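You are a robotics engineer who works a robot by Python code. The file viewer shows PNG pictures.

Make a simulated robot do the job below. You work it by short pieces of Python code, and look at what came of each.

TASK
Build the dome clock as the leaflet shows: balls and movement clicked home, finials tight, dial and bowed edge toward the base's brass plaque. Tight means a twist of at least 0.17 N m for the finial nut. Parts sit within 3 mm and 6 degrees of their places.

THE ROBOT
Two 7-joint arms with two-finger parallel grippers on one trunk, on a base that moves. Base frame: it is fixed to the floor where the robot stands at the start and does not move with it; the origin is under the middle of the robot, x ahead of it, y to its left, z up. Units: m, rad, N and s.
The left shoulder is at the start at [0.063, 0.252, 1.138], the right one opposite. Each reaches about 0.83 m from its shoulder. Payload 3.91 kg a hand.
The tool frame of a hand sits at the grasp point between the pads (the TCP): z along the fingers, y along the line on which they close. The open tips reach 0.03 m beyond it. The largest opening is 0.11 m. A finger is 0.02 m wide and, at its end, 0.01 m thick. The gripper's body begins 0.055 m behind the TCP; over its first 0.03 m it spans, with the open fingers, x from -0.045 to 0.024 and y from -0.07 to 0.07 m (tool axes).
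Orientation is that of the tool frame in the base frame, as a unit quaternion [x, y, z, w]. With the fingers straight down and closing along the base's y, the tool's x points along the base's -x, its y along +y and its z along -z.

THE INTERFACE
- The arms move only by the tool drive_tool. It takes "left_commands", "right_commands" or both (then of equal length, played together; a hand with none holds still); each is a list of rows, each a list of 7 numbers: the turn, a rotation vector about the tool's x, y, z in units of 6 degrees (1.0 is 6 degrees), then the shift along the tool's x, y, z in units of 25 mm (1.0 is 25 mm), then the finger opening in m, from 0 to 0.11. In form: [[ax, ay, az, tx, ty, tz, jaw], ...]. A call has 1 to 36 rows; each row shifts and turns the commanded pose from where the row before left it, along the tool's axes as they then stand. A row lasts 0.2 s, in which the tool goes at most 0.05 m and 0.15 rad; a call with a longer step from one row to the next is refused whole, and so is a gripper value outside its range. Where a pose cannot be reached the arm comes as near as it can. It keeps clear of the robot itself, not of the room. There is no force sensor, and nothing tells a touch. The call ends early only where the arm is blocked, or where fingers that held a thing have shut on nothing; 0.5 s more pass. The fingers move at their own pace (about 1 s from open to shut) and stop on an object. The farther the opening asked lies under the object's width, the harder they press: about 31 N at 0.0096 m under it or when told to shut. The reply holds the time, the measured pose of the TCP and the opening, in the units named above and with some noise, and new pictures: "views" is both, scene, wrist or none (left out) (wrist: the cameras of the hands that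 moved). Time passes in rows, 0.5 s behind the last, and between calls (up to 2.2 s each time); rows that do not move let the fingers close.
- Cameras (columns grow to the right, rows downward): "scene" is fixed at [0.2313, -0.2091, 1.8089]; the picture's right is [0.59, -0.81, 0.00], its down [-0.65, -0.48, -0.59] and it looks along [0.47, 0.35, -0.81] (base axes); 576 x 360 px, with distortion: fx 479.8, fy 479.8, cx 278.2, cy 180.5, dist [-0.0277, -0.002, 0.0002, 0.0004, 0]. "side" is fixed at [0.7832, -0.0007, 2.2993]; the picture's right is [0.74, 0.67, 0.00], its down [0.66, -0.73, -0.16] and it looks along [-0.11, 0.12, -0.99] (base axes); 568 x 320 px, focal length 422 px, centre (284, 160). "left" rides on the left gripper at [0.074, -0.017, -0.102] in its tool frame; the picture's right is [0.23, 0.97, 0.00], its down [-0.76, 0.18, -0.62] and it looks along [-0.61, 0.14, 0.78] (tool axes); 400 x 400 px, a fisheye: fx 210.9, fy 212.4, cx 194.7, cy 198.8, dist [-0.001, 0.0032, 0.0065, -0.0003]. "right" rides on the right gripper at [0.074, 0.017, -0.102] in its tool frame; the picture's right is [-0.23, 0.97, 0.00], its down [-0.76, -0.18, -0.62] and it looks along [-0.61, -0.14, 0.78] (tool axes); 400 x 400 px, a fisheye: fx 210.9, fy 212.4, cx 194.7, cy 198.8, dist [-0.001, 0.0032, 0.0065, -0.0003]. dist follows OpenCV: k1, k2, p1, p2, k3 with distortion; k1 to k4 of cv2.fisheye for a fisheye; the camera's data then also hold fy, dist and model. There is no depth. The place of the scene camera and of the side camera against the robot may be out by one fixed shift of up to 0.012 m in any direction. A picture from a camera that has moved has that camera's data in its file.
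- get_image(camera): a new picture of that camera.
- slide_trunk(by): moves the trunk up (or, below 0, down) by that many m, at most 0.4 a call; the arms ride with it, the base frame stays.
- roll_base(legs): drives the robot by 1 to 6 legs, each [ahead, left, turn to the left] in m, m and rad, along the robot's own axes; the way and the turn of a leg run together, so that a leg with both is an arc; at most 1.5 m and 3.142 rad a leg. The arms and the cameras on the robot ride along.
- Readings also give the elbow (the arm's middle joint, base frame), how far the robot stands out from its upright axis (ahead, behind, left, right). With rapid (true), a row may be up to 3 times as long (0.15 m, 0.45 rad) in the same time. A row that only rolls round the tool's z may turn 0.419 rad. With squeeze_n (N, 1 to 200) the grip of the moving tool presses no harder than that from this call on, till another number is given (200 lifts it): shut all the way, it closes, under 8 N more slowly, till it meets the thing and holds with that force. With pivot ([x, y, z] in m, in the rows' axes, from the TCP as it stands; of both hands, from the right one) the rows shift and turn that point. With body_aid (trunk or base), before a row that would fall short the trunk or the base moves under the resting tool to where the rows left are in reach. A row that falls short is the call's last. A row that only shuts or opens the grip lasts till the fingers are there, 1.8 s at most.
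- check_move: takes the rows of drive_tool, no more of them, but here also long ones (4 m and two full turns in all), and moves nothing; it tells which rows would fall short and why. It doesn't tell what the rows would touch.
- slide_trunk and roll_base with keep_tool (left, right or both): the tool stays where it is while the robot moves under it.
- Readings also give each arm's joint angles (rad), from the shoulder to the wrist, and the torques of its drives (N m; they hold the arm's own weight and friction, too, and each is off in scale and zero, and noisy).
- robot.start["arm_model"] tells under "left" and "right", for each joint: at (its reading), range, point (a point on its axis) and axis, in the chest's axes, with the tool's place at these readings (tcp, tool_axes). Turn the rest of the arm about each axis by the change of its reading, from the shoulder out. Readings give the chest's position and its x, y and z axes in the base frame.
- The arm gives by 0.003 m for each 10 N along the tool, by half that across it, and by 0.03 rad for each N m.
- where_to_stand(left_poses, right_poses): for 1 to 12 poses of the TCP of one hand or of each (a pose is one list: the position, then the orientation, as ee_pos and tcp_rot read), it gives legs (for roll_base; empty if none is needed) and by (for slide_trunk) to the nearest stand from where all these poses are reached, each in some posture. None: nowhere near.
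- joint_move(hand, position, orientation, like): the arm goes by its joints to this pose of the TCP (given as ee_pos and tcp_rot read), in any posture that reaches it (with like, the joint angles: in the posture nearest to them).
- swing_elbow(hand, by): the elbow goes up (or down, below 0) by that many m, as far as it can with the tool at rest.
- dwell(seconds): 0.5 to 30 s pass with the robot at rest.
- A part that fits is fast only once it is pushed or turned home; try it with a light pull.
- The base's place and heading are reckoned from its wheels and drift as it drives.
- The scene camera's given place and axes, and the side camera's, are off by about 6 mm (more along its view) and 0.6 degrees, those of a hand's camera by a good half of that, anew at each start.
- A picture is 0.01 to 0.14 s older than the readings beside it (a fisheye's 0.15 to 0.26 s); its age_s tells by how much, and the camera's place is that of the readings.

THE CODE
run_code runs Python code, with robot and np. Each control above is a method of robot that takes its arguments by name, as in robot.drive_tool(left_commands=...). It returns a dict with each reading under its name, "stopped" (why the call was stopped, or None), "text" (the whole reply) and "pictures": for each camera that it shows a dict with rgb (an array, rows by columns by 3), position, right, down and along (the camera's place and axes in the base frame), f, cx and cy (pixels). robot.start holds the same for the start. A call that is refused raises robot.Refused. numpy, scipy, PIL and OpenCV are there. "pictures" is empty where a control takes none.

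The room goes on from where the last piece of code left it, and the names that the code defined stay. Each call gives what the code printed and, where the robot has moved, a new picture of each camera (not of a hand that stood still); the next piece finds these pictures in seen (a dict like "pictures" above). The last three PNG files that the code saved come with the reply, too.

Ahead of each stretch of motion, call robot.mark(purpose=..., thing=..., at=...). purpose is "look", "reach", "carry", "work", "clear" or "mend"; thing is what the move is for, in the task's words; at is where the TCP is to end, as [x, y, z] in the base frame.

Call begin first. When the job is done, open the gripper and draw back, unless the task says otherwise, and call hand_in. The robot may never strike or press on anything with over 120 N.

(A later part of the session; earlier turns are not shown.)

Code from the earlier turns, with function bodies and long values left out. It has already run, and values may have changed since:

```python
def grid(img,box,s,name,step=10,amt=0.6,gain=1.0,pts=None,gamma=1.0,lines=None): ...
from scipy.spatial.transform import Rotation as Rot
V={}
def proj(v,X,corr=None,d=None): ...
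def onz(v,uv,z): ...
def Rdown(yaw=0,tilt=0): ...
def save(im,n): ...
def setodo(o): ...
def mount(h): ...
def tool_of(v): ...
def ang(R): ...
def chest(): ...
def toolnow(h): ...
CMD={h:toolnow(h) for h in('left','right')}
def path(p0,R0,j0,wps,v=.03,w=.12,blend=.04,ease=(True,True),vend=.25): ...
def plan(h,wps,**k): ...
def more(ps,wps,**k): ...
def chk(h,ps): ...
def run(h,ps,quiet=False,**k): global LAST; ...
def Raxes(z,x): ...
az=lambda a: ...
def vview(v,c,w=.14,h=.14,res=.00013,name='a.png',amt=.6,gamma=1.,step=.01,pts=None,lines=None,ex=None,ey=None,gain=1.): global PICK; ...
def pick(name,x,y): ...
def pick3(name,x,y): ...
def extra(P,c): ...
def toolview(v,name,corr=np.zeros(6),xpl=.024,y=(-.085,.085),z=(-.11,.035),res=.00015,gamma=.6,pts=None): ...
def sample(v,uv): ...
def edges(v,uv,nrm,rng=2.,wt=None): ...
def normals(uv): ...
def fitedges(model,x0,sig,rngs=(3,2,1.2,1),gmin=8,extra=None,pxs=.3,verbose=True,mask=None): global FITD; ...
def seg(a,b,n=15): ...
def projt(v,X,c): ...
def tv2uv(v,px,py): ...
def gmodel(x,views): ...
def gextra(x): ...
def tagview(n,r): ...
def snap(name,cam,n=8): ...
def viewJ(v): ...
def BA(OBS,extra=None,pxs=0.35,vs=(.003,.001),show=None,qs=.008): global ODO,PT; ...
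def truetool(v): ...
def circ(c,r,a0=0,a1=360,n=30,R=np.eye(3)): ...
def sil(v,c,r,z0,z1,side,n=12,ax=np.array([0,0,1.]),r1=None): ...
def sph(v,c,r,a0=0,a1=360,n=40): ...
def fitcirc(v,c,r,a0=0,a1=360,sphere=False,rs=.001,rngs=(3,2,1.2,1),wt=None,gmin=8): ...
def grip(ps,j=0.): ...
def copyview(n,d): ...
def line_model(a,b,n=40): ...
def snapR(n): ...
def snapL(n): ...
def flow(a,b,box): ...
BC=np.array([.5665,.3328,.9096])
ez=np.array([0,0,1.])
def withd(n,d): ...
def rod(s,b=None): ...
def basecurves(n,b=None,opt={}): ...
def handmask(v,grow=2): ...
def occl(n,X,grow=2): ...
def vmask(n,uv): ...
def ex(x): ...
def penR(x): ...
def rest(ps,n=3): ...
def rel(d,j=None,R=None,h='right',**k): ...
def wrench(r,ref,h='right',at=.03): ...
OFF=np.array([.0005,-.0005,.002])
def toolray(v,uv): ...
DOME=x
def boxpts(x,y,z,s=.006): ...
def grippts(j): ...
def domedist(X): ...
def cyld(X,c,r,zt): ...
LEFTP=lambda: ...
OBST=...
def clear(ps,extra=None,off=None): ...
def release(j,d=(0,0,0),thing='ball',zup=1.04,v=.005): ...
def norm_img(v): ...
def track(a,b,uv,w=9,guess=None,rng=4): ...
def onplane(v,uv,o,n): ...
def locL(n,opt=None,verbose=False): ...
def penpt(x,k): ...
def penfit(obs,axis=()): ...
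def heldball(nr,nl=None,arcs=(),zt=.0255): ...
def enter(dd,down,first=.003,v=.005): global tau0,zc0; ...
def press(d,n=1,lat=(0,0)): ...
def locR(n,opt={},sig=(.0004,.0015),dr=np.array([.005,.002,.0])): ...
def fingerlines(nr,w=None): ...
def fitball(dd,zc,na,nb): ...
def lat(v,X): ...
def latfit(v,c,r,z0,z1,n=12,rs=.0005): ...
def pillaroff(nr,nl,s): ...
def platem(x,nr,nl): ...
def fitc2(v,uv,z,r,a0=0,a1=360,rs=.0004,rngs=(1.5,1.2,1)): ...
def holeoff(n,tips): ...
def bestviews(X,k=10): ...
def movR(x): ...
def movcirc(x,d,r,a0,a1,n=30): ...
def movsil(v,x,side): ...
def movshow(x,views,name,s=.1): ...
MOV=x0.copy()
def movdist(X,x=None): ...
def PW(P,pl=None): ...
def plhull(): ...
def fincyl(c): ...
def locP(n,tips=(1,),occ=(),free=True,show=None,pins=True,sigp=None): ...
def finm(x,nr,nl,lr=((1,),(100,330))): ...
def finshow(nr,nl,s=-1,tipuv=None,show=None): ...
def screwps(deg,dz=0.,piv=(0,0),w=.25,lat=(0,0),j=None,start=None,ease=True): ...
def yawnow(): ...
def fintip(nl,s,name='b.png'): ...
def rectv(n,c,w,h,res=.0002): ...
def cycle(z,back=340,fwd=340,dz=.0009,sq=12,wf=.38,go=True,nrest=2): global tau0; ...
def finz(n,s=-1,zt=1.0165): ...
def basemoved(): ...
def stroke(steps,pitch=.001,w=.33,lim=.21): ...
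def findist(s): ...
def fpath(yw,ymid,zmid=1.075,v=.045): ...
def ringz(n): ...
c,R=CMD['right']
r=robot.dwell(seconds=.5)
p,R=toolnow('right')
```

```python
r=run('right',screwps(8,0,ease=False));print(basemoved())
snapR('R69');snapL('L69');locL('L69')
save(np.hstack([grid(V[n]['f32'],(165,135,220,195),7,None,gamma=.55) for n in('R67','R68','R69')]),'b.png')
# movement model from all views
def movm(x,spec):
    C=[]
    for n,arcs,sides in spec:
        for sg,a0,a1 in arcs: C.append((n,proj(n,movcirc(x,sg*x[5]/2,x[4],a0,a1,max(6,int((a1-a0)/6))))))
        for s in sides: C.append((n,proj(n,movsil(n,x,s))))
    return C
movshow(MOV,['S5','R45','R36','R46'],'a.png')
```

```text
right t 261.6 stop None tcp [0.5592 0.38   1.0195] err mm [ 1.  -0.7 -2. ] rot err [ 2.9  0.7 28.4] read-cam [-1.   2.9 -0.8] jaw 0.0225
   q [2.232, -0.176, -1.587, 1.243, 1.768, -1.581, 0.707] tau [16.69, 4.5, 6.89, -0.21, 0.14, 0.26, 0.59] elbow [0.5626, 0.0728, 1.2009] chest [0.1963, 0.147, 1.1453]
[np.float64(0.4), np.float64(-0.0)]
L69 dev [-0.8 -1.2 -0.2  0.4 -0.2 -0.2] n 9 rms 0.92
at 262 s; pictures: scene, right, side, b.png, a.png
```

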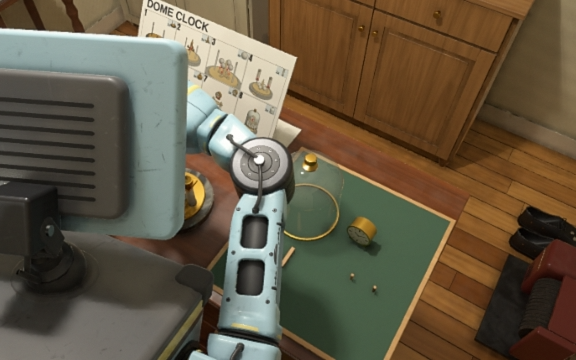

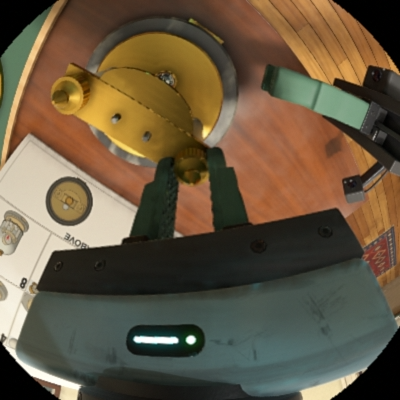

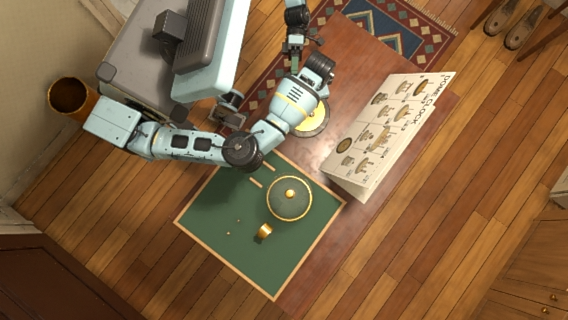

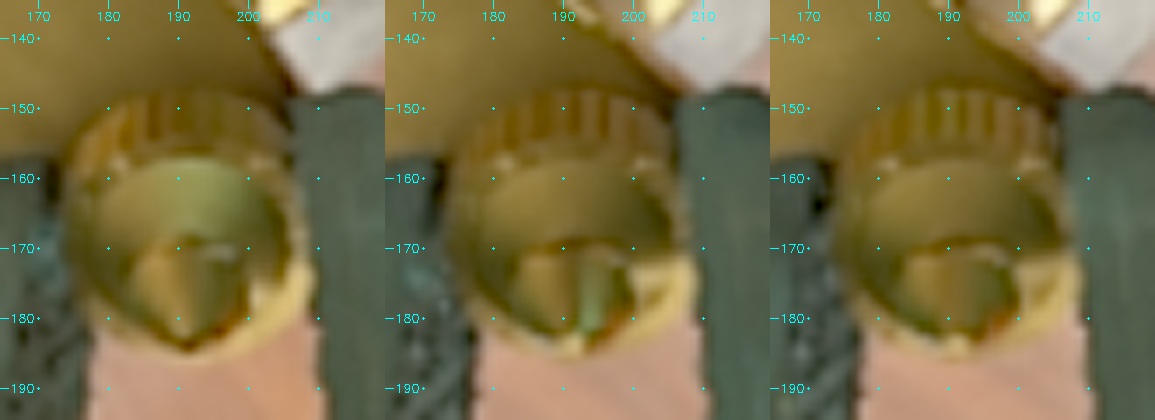

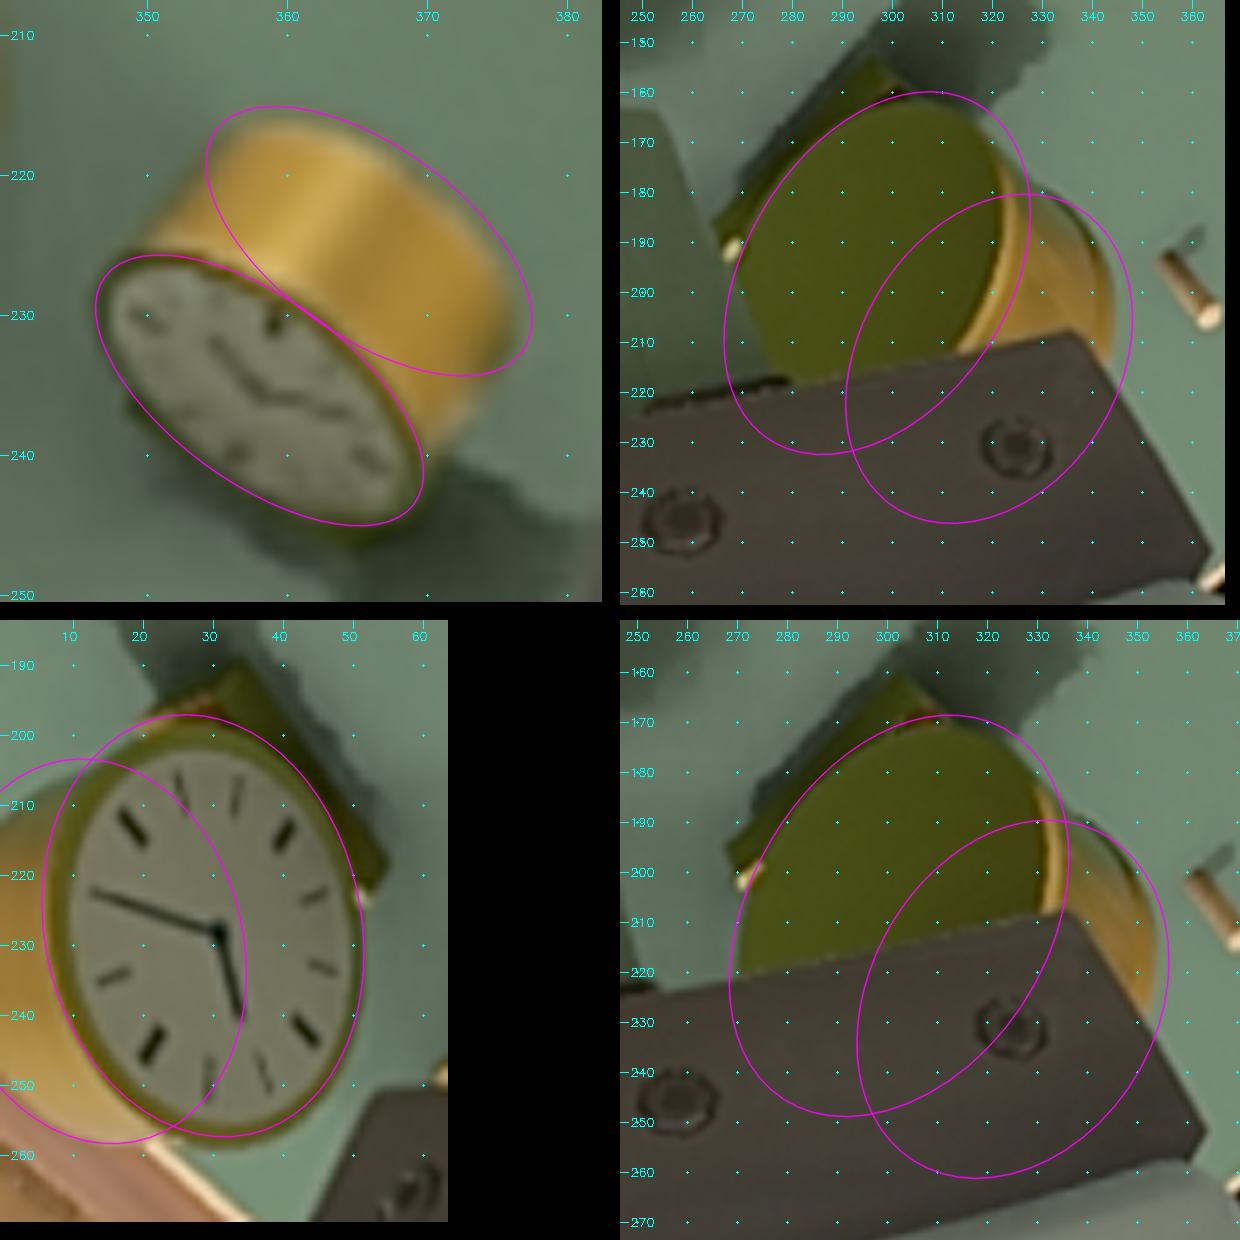

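```python
print(DOME);
# foot corners
a=grid(V['R36']['f32'],(10,180,70,240),10,None,gamma=.55,step=5);b=grid(V['R45']['f32'],(255,145,315,205),10,None,gamma=.45,step=5)
c=grid(V['R37']['f32'],(5,185,65,245),10,None,gamma=.55,step=5);d=grid(V['R46']['f32'],(260,150,320,210),10,None,gamma=.45,step=5)
save(np.vstack([np.hstack([a,b]),np.hstack([c,d])]),'a.png')
DC=np.array([.7194,.0799,.8866])
print(bestviews(DC+ez*.05,14))
L=[circ(DC,.076,0,360,90),circ(DC+ez*.1134,.0712,0,360,90),circ(DC+ez*.1957,.011)]
save(np.hstack([grid(V['S5']['f32'],(260,140,360,250),6,None,lines=[proj('S5',l) for l in L])[:660,:600],grid(V['D5']['f32'],(260,165,320,231),10,None,lines=[proj('D5',l) for l in L])]),'b.png')
```

```text
[0.7194 0.0799 0.0739 0.8883]
[(0.174, 'R18', array([ 22., 113.])), (0.318, 'R35', array([  7., 203.])), (0.348, 'R49', array([333., 229.])), (0.349, 'R48', array([332., 228.])), (0.357, 'R47', array([329., 222.])), (0.363, 'R1', array([186., 185.])), (0.375, 'R34', array([ 41., 166.])), (0.435, 'R31', array([  2., 159.])), (0.481, 'L0', array([ 91., 217.])), (0.51, 'L3', array([190.,  81.])), (0.511, 'L16', array([189.,  82.])), (0.512, 'L7', array([188.,  82.])), (0.512, 'L8', array([188.,  82.])), (0.512, 'L9', array([189.,  82.]))]
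at 262 s; pictures: a.png, b.png
```

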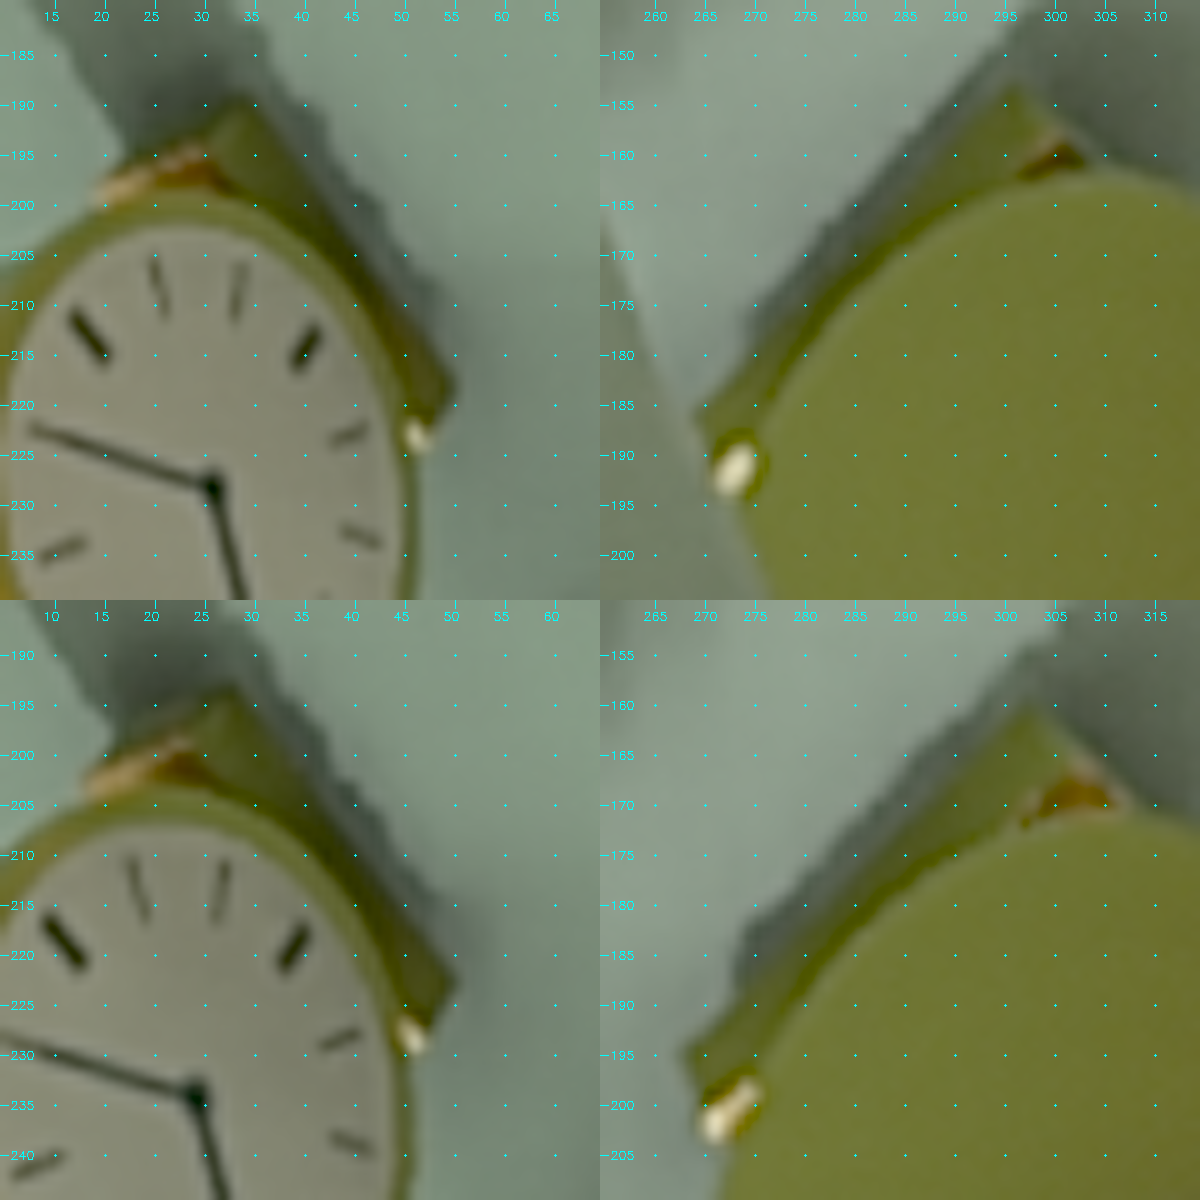

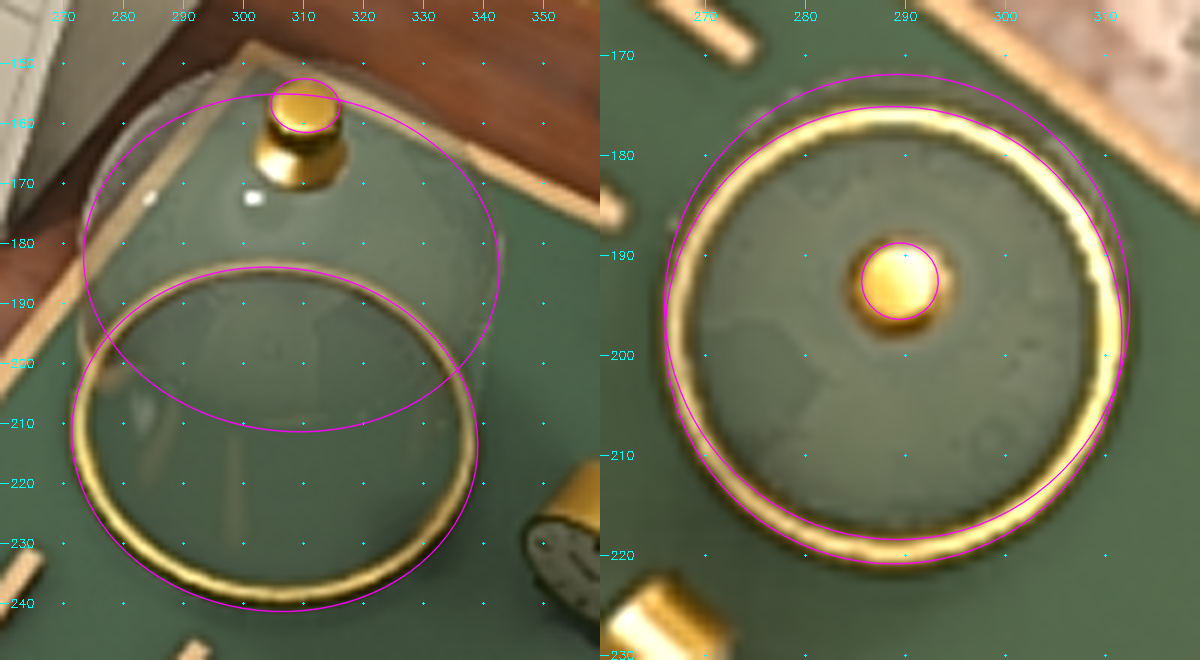

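```python
Fc={}
for n,uvs in(('R36',[(33.8,189.2),(55.2,218)]),('R37',[(27.6,193),(50.3,223)]),('R45',[(296,153),(263.6,186)]),('R46',[(302.2,160),(267.3,195)])):
    z=.8866+(.0017 if n in('R45','R46') else 0)
    P=[onz(n,np.array(uv,float),z) for uv in uvs];Fc[n]=P;d=P[1]-P[0];print(n,P,np.linalg.norm(d),np.degrees(np.arctan2(-d[0],d[1])))
for n,uvs in(('R36',[(33.8,189.2),(29.5,194)]),('R45',[(296,153),(300.3,157.8)])):
    b=Fc[n][0];zs=np.linspace(0,.02,201);e=np.linalg.norm(proj(n,b+zs[:,None]*ez)-uvs[1],axis=1);print('foot h',zs[e.argmin()],e.min())
spec=[('R36',[(-1,-20,200)],()),('R45',[(1,70,190)],()),('R46',[(1,100,190)],()),('S5',[(1,20,170),(-1,0,180)],())]
x,sd=fitedges(lambda x:movm(x,spec),[.7315,-.054,.924,1,.027,.031],[.003,.003,.003,3,.001,.002]);print(x,sd)
movshow(x,['S5','R45','R36','D5'],'a.png')
def Rroll(yaw,roll): return Rot.from_rotvec(az(yaw)*np.radians(roll)).as_matrix()@Rdown(yaw)
for ro in(0,5,8,12):
    R=Rroll(1,ro);print(ro,R[:,2],{k:a for k,a in clear([(x[:3]-R[:,2]*.021+ez*dz,R,.07) for dz in(0,.02,.04,.06,.1)],off=np.zeros(3)).items() if k in('dome','mov')})
```

```text
R36 [array([ 0.7262, -0.0713,  0.8866]), array([ 0.7261, -0.0297,  0.8866])] 0.041652599925256516 0.11419953049116115
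R37 [array([ 0.7256, -0.0724,  0.8866]), array([ 0.7257, -0.0303,  0.8866])] 0.04204682458001171 -0.255480792532539
R45 [array([ 0.7427, -0.073 ,  0.8883]), array([ 0.7442, -0.0321,  0.8883])] 0.04094961055144558 -2.0449341769393654
R46 [array([ 0.7416, -0.0737,  0.8883]), array([ 0.7428, -0.0329,  0.8883])] 0.04080900665713747 -1.5957136042757527
foot h 0.0083 0.22794243156086505
foot h 0.008700000000000001 0.2818459547342823
edge res -0.25/0.48(30) -0.91/0.40(9) 0.21/0.58(10) 0.12/0.22(23) 0.10/0.45(29)
[ 0.7321 -0.053   0.9239  0.1337  0.0268  0.0285] [0.0002 0.0001 0.0002 0.3272 0.0001 0.0003]
0 [ 0.  0. -1.] {'dome': 6, 'mov': 6}
5 [-0.0015  0.0871 -0.9962] {'dome': 13, 'mov': 5}
8 [-0.0024  0.1392 -0.9903] {'dome': 15, 'mov': 4}
12 [-0.0036  0.2079 -0.9781] {'dome': 16, 'mov': 3}
at 262 s; pictures: a.png
```

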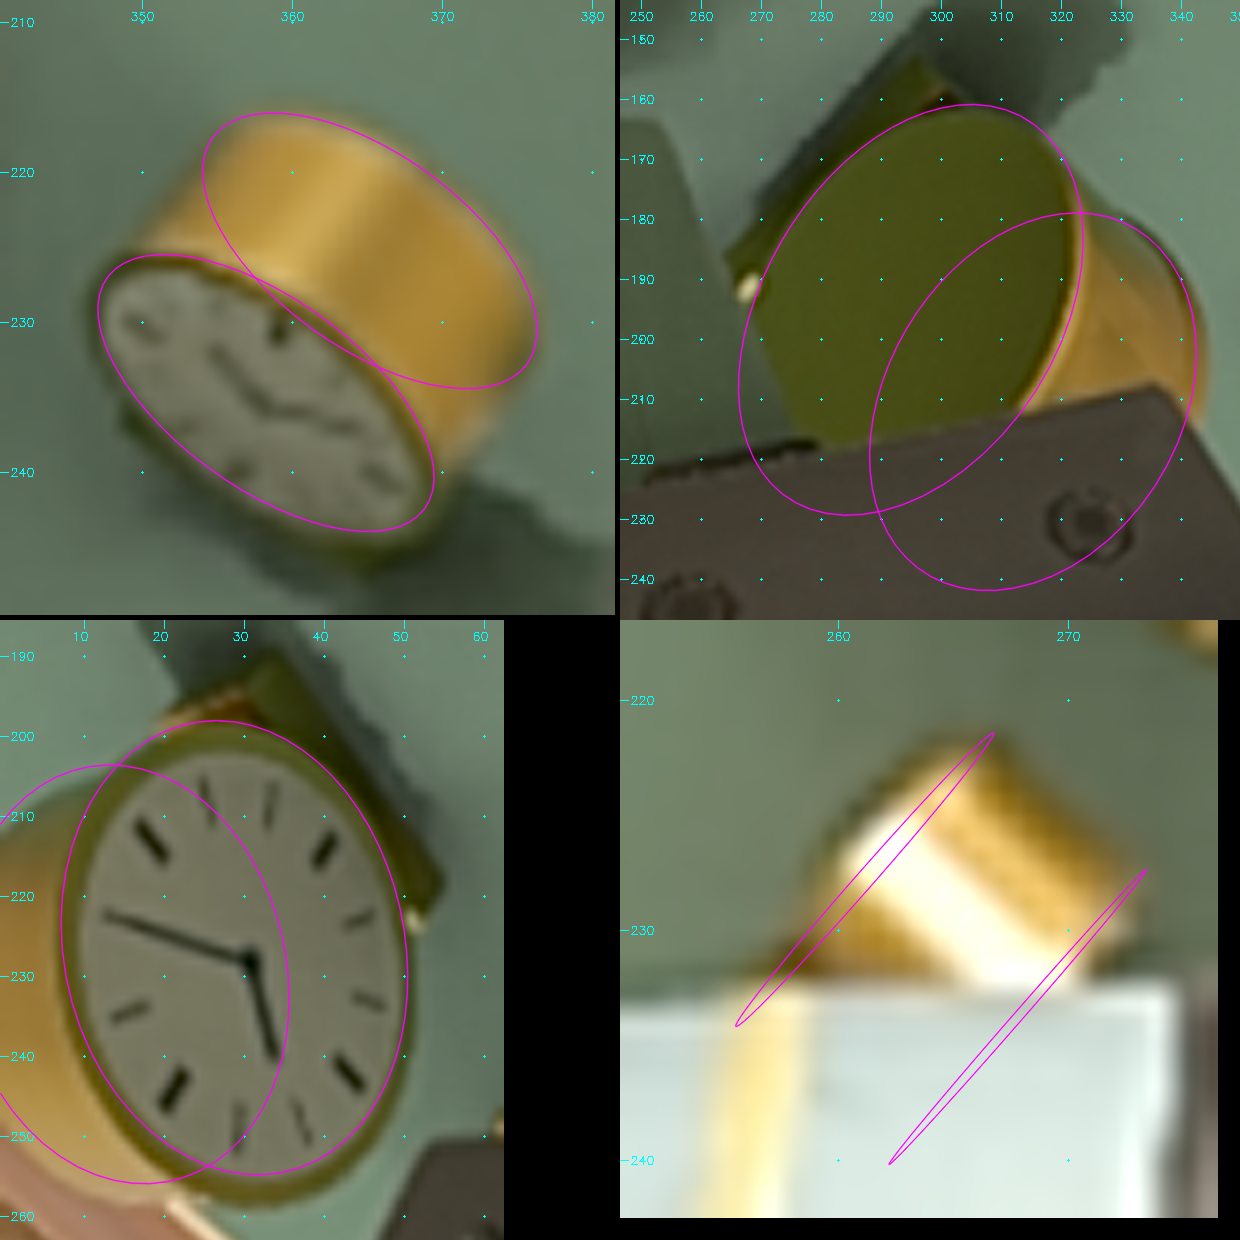

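```python
MOV=np.array([.7325,-.0527,.9235,-.5,.0268,.030]);OBST['finL']=findist(1)
Rm=Rroll(-.5,6);gm=MOV[:3]-Rm[:,2]*.021-OFF
c,R=CMD['right']
def mpath(j0): return path(c,R,j0,[(c+ez*.038,None,None),(np.array([.61,.27,1.125]),Rdown(35),.055),(gm*[1,1,0]+[-.005,-.02,1.15],Rm,.078),(gm-Rm[:,2]*.085,None,None),(gm-Rm[:,2]*.022,None,None)],v=.045,w=.148,blend=[.015,.06,.07,0],vend=.3)
ps=mpath(.036);print(len(ps),clear(ps),[clear([p])['dome'] for p in ps],chk('right',ps))
Rp=Rroll(10.1,6);gp=PW([0,0,.9857+.0369])-Rp[:,2]*.021-OFF
e=[(gm,Rm,0),(gm+[0,-.015,.2],Rm,0),(gp+ez*.1,Rp,0),(gp-ez*.01,Rp,0)];print(chk('right',ps+e),clear([(gp,Rp,.064)]))
```

```text
18 {'dome': 12, 'rodL': 15, 'rodR': 55, 'stem': 37, 'left': 50, 'mov': 14, 'leaf': 148, 'pilL': 30, 'pilR': 55, 'plate': 27, 'finR': 49, 'finL': 12} [225, 224, 195, 161, 128, 97, 69, 42, 31, 40, 37, 58, 72, 46, 24, 17, 14, 12] (18, 'every row is in reach')
(22, 'every row is in reach') {'dome': 174, 'rodL': 20, 'rodR': 12, 'stem': 35, 'left': 69, 'mov': 356, 'leaf': 179, 'pilL': 34, 'pilR': 27, 'plate': 24, 'finR': 2, 'finL': 4}
at 262 s; pictures: scene, side
```

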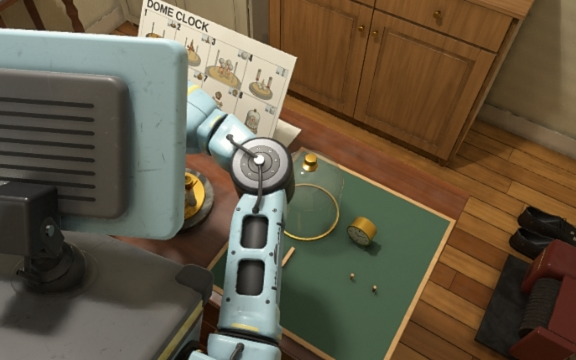

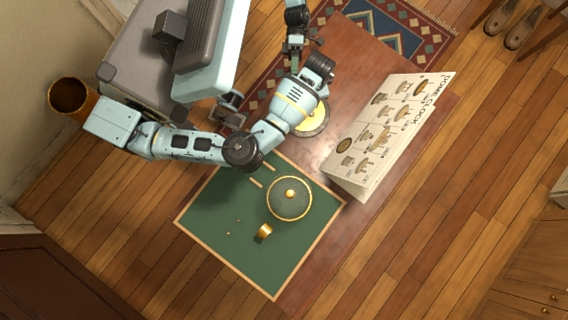

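```python
release(.036,thing='finial',zup=1.07)
c,R=CMD['right']
ps=path(c,R,.036,[(c+ez*.038,None,None),(np.array([.61,.27,1.125]),Rdown(35),.055),(gm*[1,1,0]+[-.005,-.022,1.15],Rm,.074),(gm-Rm[:,2]*.085+[0,-.003,0],None,None),(gm-Rm[:,2]*.024+[0,-.001,0],None,None)],v=.045,w=.148,blend=[.015,.06,.07,0],vend=.3)
print(clear(ps),chk('right',ps))
robot.mark(purpose="reach",thing="movement",at=list(gm))
r=run('right',rest(ps,2))
snapR('R70');snapL('L70');locL('L70');snap('S6','scene');snap('D6','side')
def movlines(x,fw=.0206,fd=.0095,h=.0369):
    R=movR(x);c=np.array(x[:3]);return [movcirc(x,d,x[4],0,360,60) for d in(-x[5]/2,x[5]/2)]+[c+np.array([[-fd,-fw,z],[fd,-fw,z],[fd,fw,z],[-fd,fw,z],[-fd,-fw,z]])@R.T for z in(-h,-h+.0085)]
grid(V['R70']['f32'],(80,60,310,250),5,'a.png',step=20,gamma=.7,lines=[proj('R70',l) for l in movlines(MOV)])
vview('L70',BC*[1,1,0]+[0,0,.96],.16,.13,.00016,'b.png',step=.01,gamma=.8)
```

```text
{'dome': 15, 'rodL': 15, 'rodR': 55, 'stem': 37, 'left': 50, 'mov': 12, 'leaf': 149, 'pilL': 30, 'pilR': 55, 'plate': 27, 'finR': 49, 'finL': 12} (18, 'every row is in reach')
right t 266.5 stop None tcp [ 0.7396 -0.0554  0.9634] err mm [ 7.7  2.5 -2.9] rot err [ 2.7  1.1 16. ] read-cam [-0.8  1.1 -1.5] jaw 0.0747
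   q [2.126, 1.038, -1.653, 1.724, 1.681, -1.475, 0.932] tau [13.9, 0.13, 8.21, 0.89, 0.05, 0.27, 0.1] elbow [0.5319, -0.3035, 1.1536] chest [0.1961, 0.1462, 1.1471]
L70 dev [-0.5 -0.4 -0.1  0.2  0.  -0.2] n 9 rms 0.15
at 267 s; pictures: scene, right, side, a.png, b.png
```

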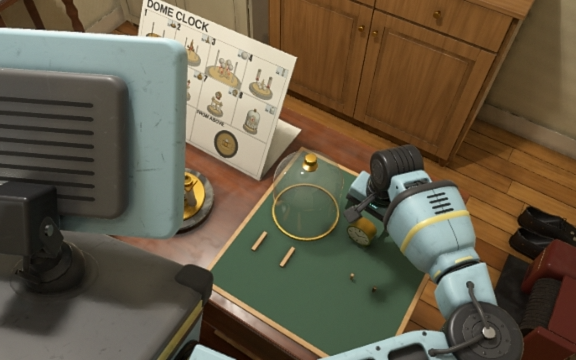

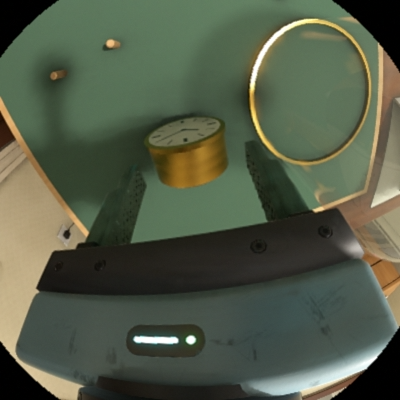

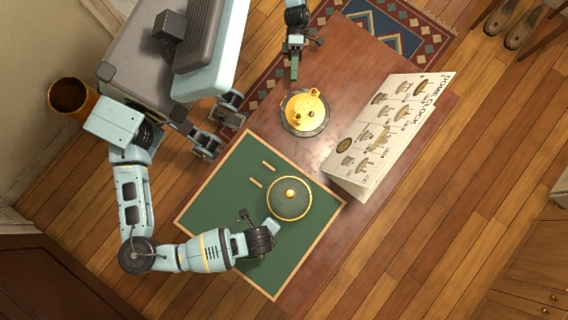

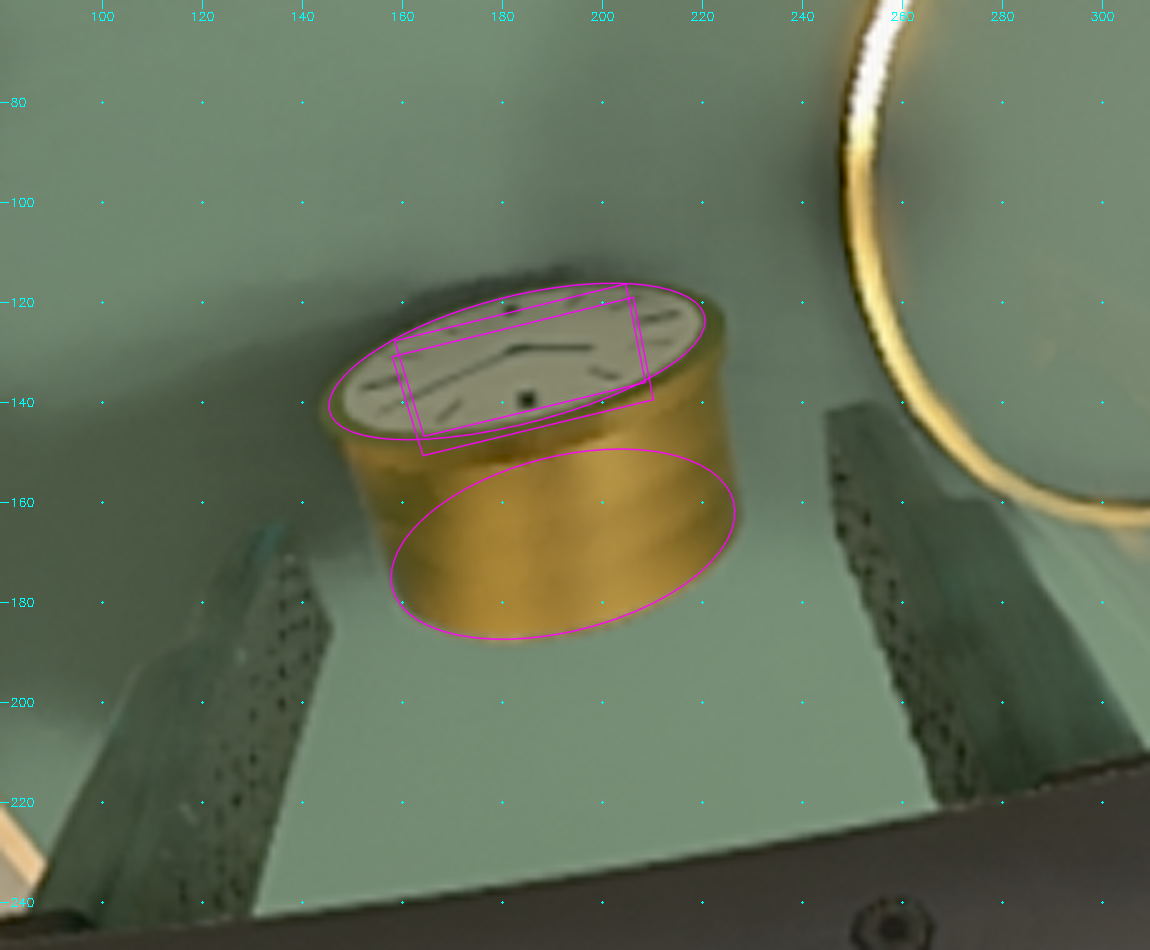

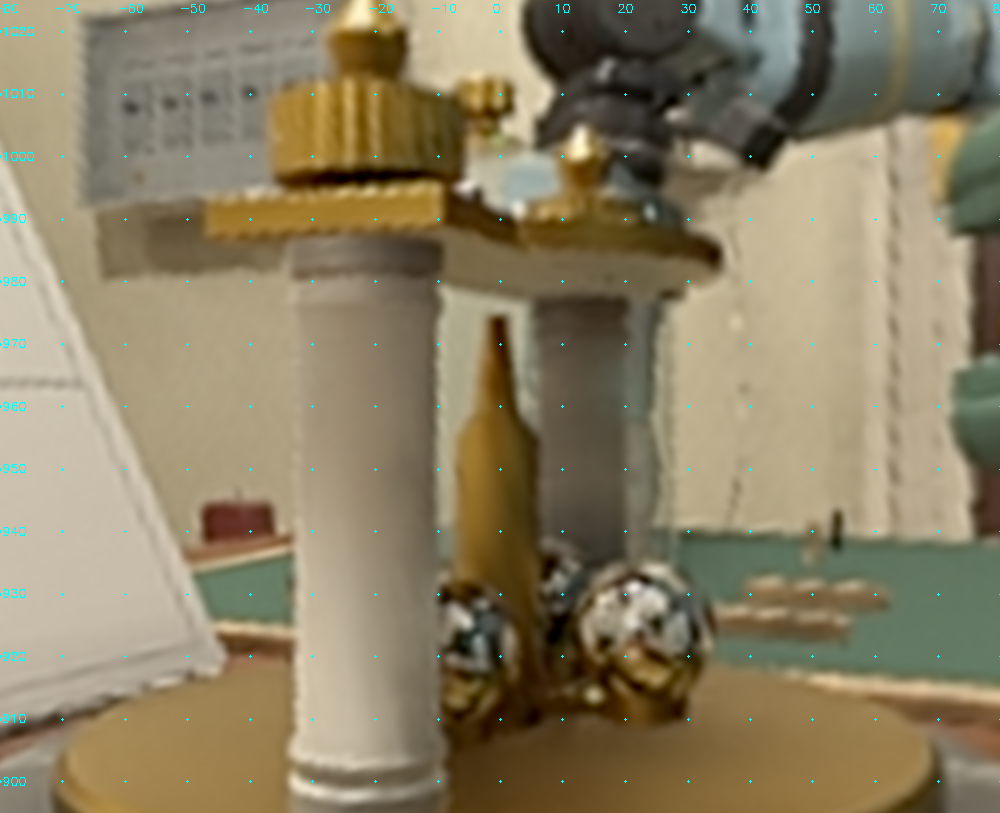

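```python
p,R=toolnow('right');CMD['right']=(p.copy(),Rot.from_rotvec([0,0,.016]).as_matrix()@CMD['right'][1])
def movm2(x,n,side=True):
    # x: centre(3), yaw, r drum, depth, r dial, r bezel
    R=movR(x);C=[(n,proj(n,movcirc(x,-x[5]/2-.0003,x[6],0,355,60)),np.array([0,0,1.])),(n,proj(n,movcirc(x,x[5]/2,x[4],30,150,30)),np.array([0,0,1.]))]
    if side:
        for s in(1,-1): C.append((n,proj(n,sil(n,x[:3],x[4],-.007,.011,s,12,ax=R[:,0])),np.array([0,0,1.])))
    return C
def mm(x): return movm2(x,'R70')+[('R36',proj('R36',movcirc(x,-x[5]/2-.0003,x[6],0,355,60)+x[7:10]),np.array([0,0,1.])),('S6',proj('S5',movcirc(x,-x[5]/2-.0003,x[6],0,355,40)+x[10:13]),np.array([0,0,1.]))][:1]
x,sd=fitedges(mm,np.r_[MOV,.025,0,0,0,0,0,0],[.003,.003,.003,3,.001,.002,.002]+[.0003]*6);print(x,sd)
MOV2=x[:7].copy()
p,R=truetool('R70');print((x[:3]-p)@R,ang(R),yawnow())
grid(V['R70']['f32'],(130,100,250,200),9,'a.png',step=20,gamma=.7,lines=[c[1] for c in mm(x) if c[0]=='R70'])
```

```text
edge res 0.14/0.32(7) -0.00/0.49(29) - -0.06/0.17(12) -0.02/0.57(14)
[ 0.733  -0.052   0.9215 -0.3168  0.0271  0.0319  0.0262  0.0001 -0.0008  0.      0.      0.      0.    ] [0.0003 0.0001 0.0005 0.6186 0.0002 0.0002 0.0002 0.0003 0.0003 0.0003 0.0003 0.0003 0.0003]
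[ 0.0081 -0.0017  0.0443] (np.float64(0.62), array([ 0.0058,  0.1088, -0.994 ])) 0.4167324722093171
at 267 s; pictures: a.png
```

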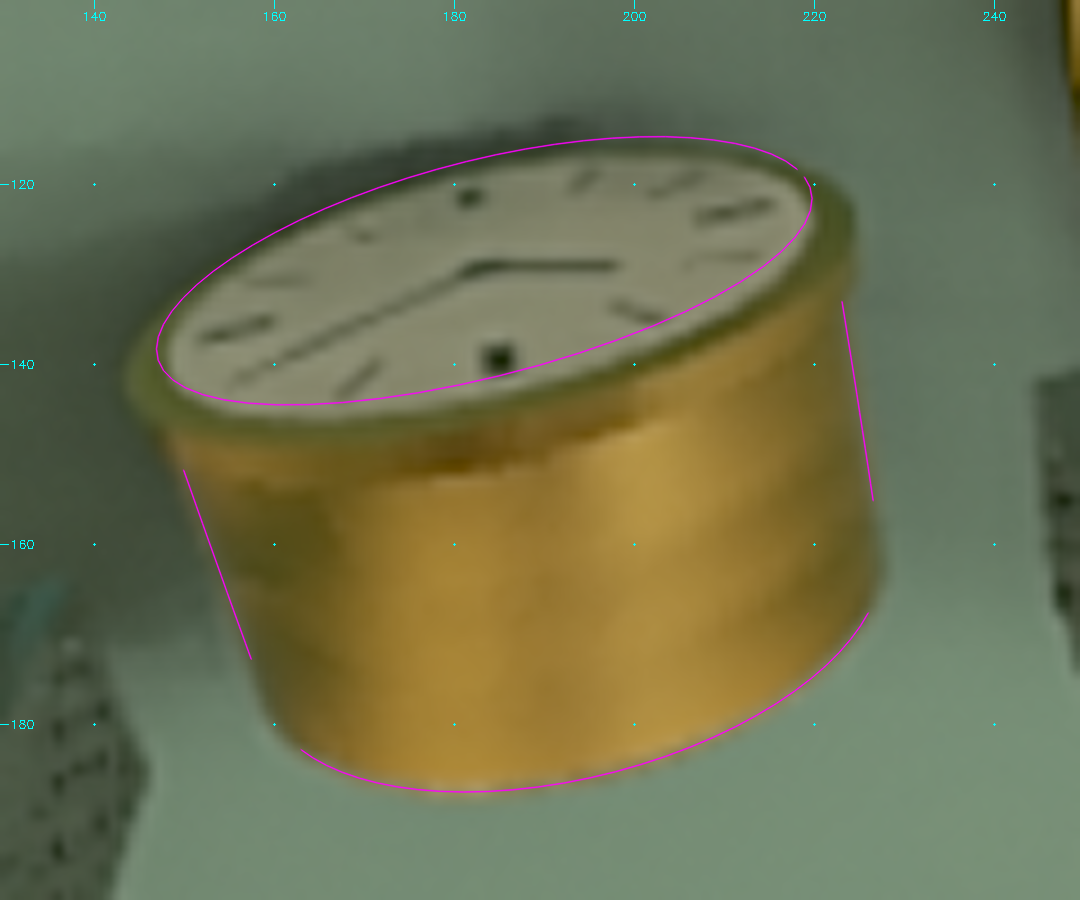

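```python
def mm(x): return [c[:2] for c in movm2(x,'R70')]+[('R36',proj('R36',movcirc(x,-x[5]/2-.0003,x[6],0,355,60)+x[7:10])),('S5',proj('S5',movcirc(x,-x[5]/2-.0003,x[6],0,355,40)+x[10:13]))]
x,sd=fitedges(mm,np.r_[.7325,-.052,.9235,-.3,.0268,.031,.025,0,0,0,0,0,0],[.003,.003,.003,3,.001,.002,.002]+[.0003]*6,rngs=(2,1.5,1.2,1),gmin=5,extra=lambda x:np.tile(x[7:]/.002,10));print(x,sd)
MOV2=x[:7].copy()
p,R=truetool('R70');print((x[:3]-p)@R,ang(R),yawnow())
grid(V['R70']['f32'],(130,100,250,200),9,'a.png',step=20,gamma=.7,lines=[c[1] for c in mm(x) if c[0]=='R70'])
a=grid(V['R70']['f32'],(235,5,385,175),6,'b.png',step=20,gamma=.7,lines=[proj('R70',circ([.7194,.0799,.8866],r,0,360,90)) for r in(.076,.07)])
```

```text
edge res 0.00/0.18(60) -0.00/0.20(30) -0.05/0.58(10) 0.08/0.14(12) 0.02/0.09(60) -0.18/0.44(40)
[ 0.7319 -0.0521  0.9253 -1.0973  0.0266  0.0294  0.0251  0.0001  0.0004  0.0003 -0.001  -0.0015 -0.0003] [0.0002 0.0001 0.0004 0.1222 0.0001 0.0001 0.0001 0.0003 0.0002 0.0003 0.0003 0.0002 0.0004]
[ 0.0092 -0.0013  0.0406] (np.float64(0.62), array([ 0.0058,  0.1088, -0.994 ])) 0.4167324722093171
at 267 s; pictures: a.png, b.png
```

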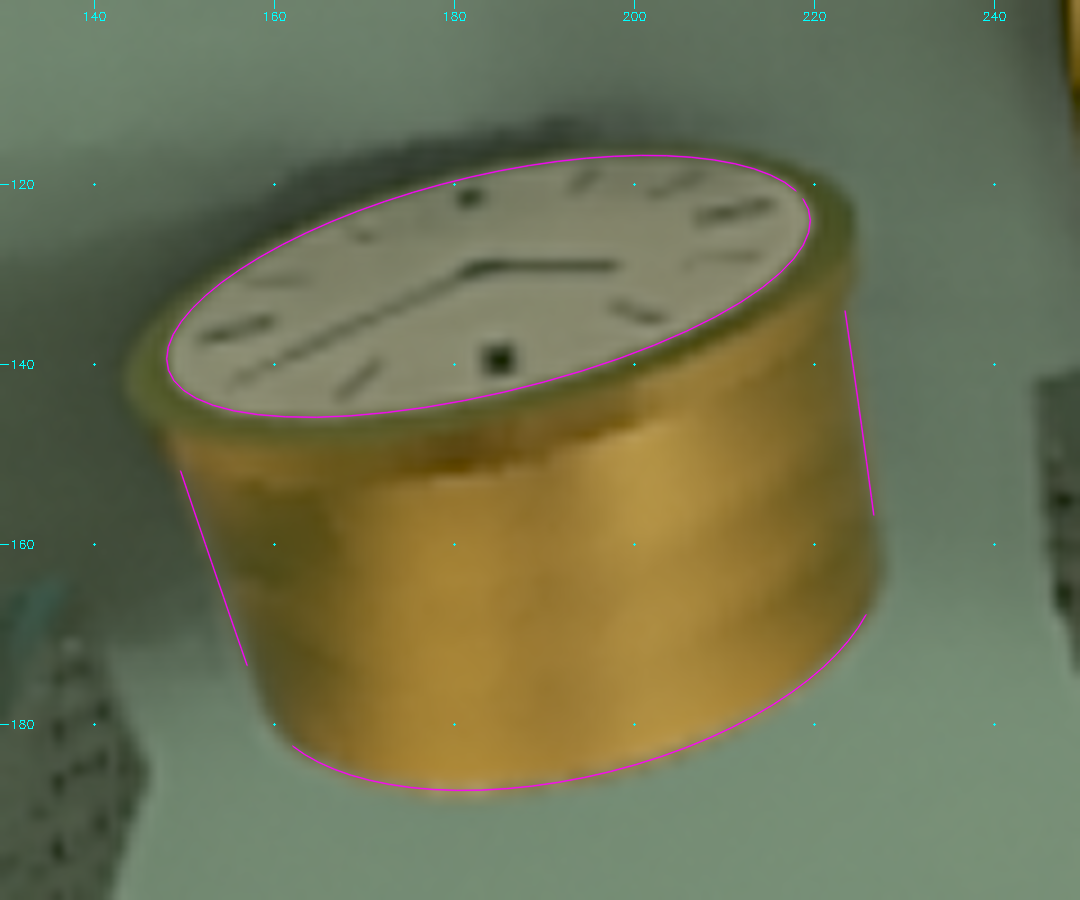

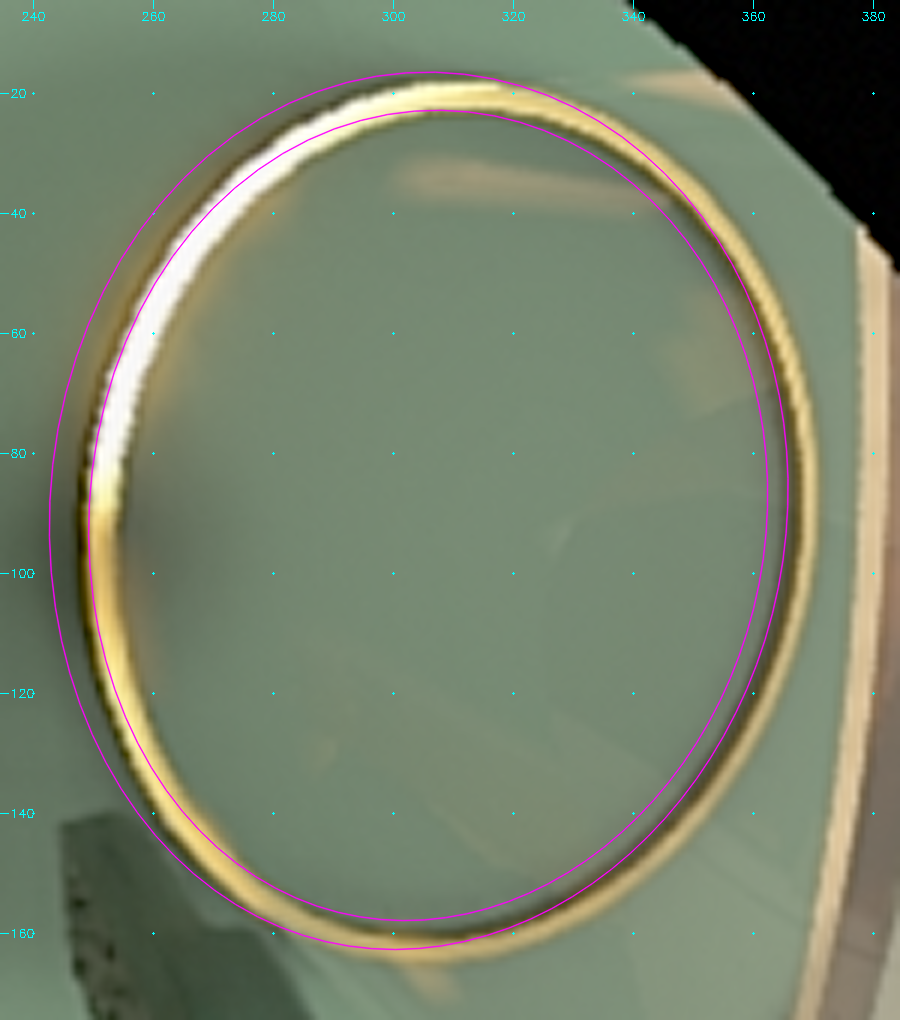

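```python
p,R=truetool('R70');Rz=Rot.from_euler('z',-1.7,degrees=True).as_matrix()
d=MOV2[:3]-Rz@R@[.0015,-.0004,.0205]-p;print(d)
Rg=Rz@CMD['right'][1]
ps=plan('right',[(CMD['right'][0]+d*[1,.7,.55],Rg,.07),(CMD['right'][0]+d,None,.066)],v=.009,blend=.006)
print(clear(ps)['dome'])
robot.mark(purpose="reach",thing="movement",at=list(CMD['right'][0]+d))
r=run('right',grip(ps))
snapR('R71');snap('D7','side')
def movfit(n,x0,nl=None):
    def f(x):
        R=Rot.from_rotvec(x[3:6]).as_matrix()@movR(x0);W=lambda P:x[:3]+np.asarray(P)@R.T;Ry=np.array([[0,0,1],[1,0,0],[0,1,0.]])
        return [(n,proj(n,W(circ([-.015,0,0],.0251,0,355,60,Ry)))),(n,proj(n,W(circ([.0147,0,0],.0266,45,135,24,Ry))))]
    x,sd=fitedges(f,np.r_[x0[:3],0,0,0],[.003]*3+[.0003,.003,.02],rngs=(3,2,1.5,1.2,1),gmin=5);return x,sd,f
x,sd,f=movfit('R71',MOV2);p,R=truetool('R71');MT=(x[:3]-p)@R;print(x,sd,MT,ang(R),MOV2[3]+np.degrees(x[5]))
grid(V['R71']['f32'],(110,100,270,220),7,'a.png',step=20,gamma=.7,lines=[c[1] for c in f(x)])
save(np.hstack([grid(V[n]['f32'],(255,165,320,235),9,None) for n in('D5','D7')]),'b.png')
```

```text
[-0.0077  0.0012 -0.0201]
13
right t 268.7 stop None tcp [ 0.7294 -0.0543  0.942 ] err mm [-2.6 -0.1 -1.3] rot err [ 3.1  0.9 -4.7] read-cam [1.2 1.  1.6] jaw 0.055
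   q [2.089, 1.054, -1.662, 1.766, 1.648, -1.433, 0.991] tau [14.04, 1.17, 7.99, 1.23, 0.08, 0.32, 0.11] elbow [0.5297, -0.3081, 1.1448] chest [0.196, 0.1461, 1.1471]
edge res -0.03/0.53(35) 0.04/0.28(24)
[ 0.732  -0.0515  0.9217 -0.      0.0342  0.06  ] [0.0002 0.0001 0.0002 0.0003 0.0037 0.005 ] [-0.001   0.      0.0229] (np.float64(-1.35), array([ 0.0097,  0.1092, -0.994 ])) 2.3377937271678633
at 269 s; pictures: scene, right, side, a.png, b.png
```

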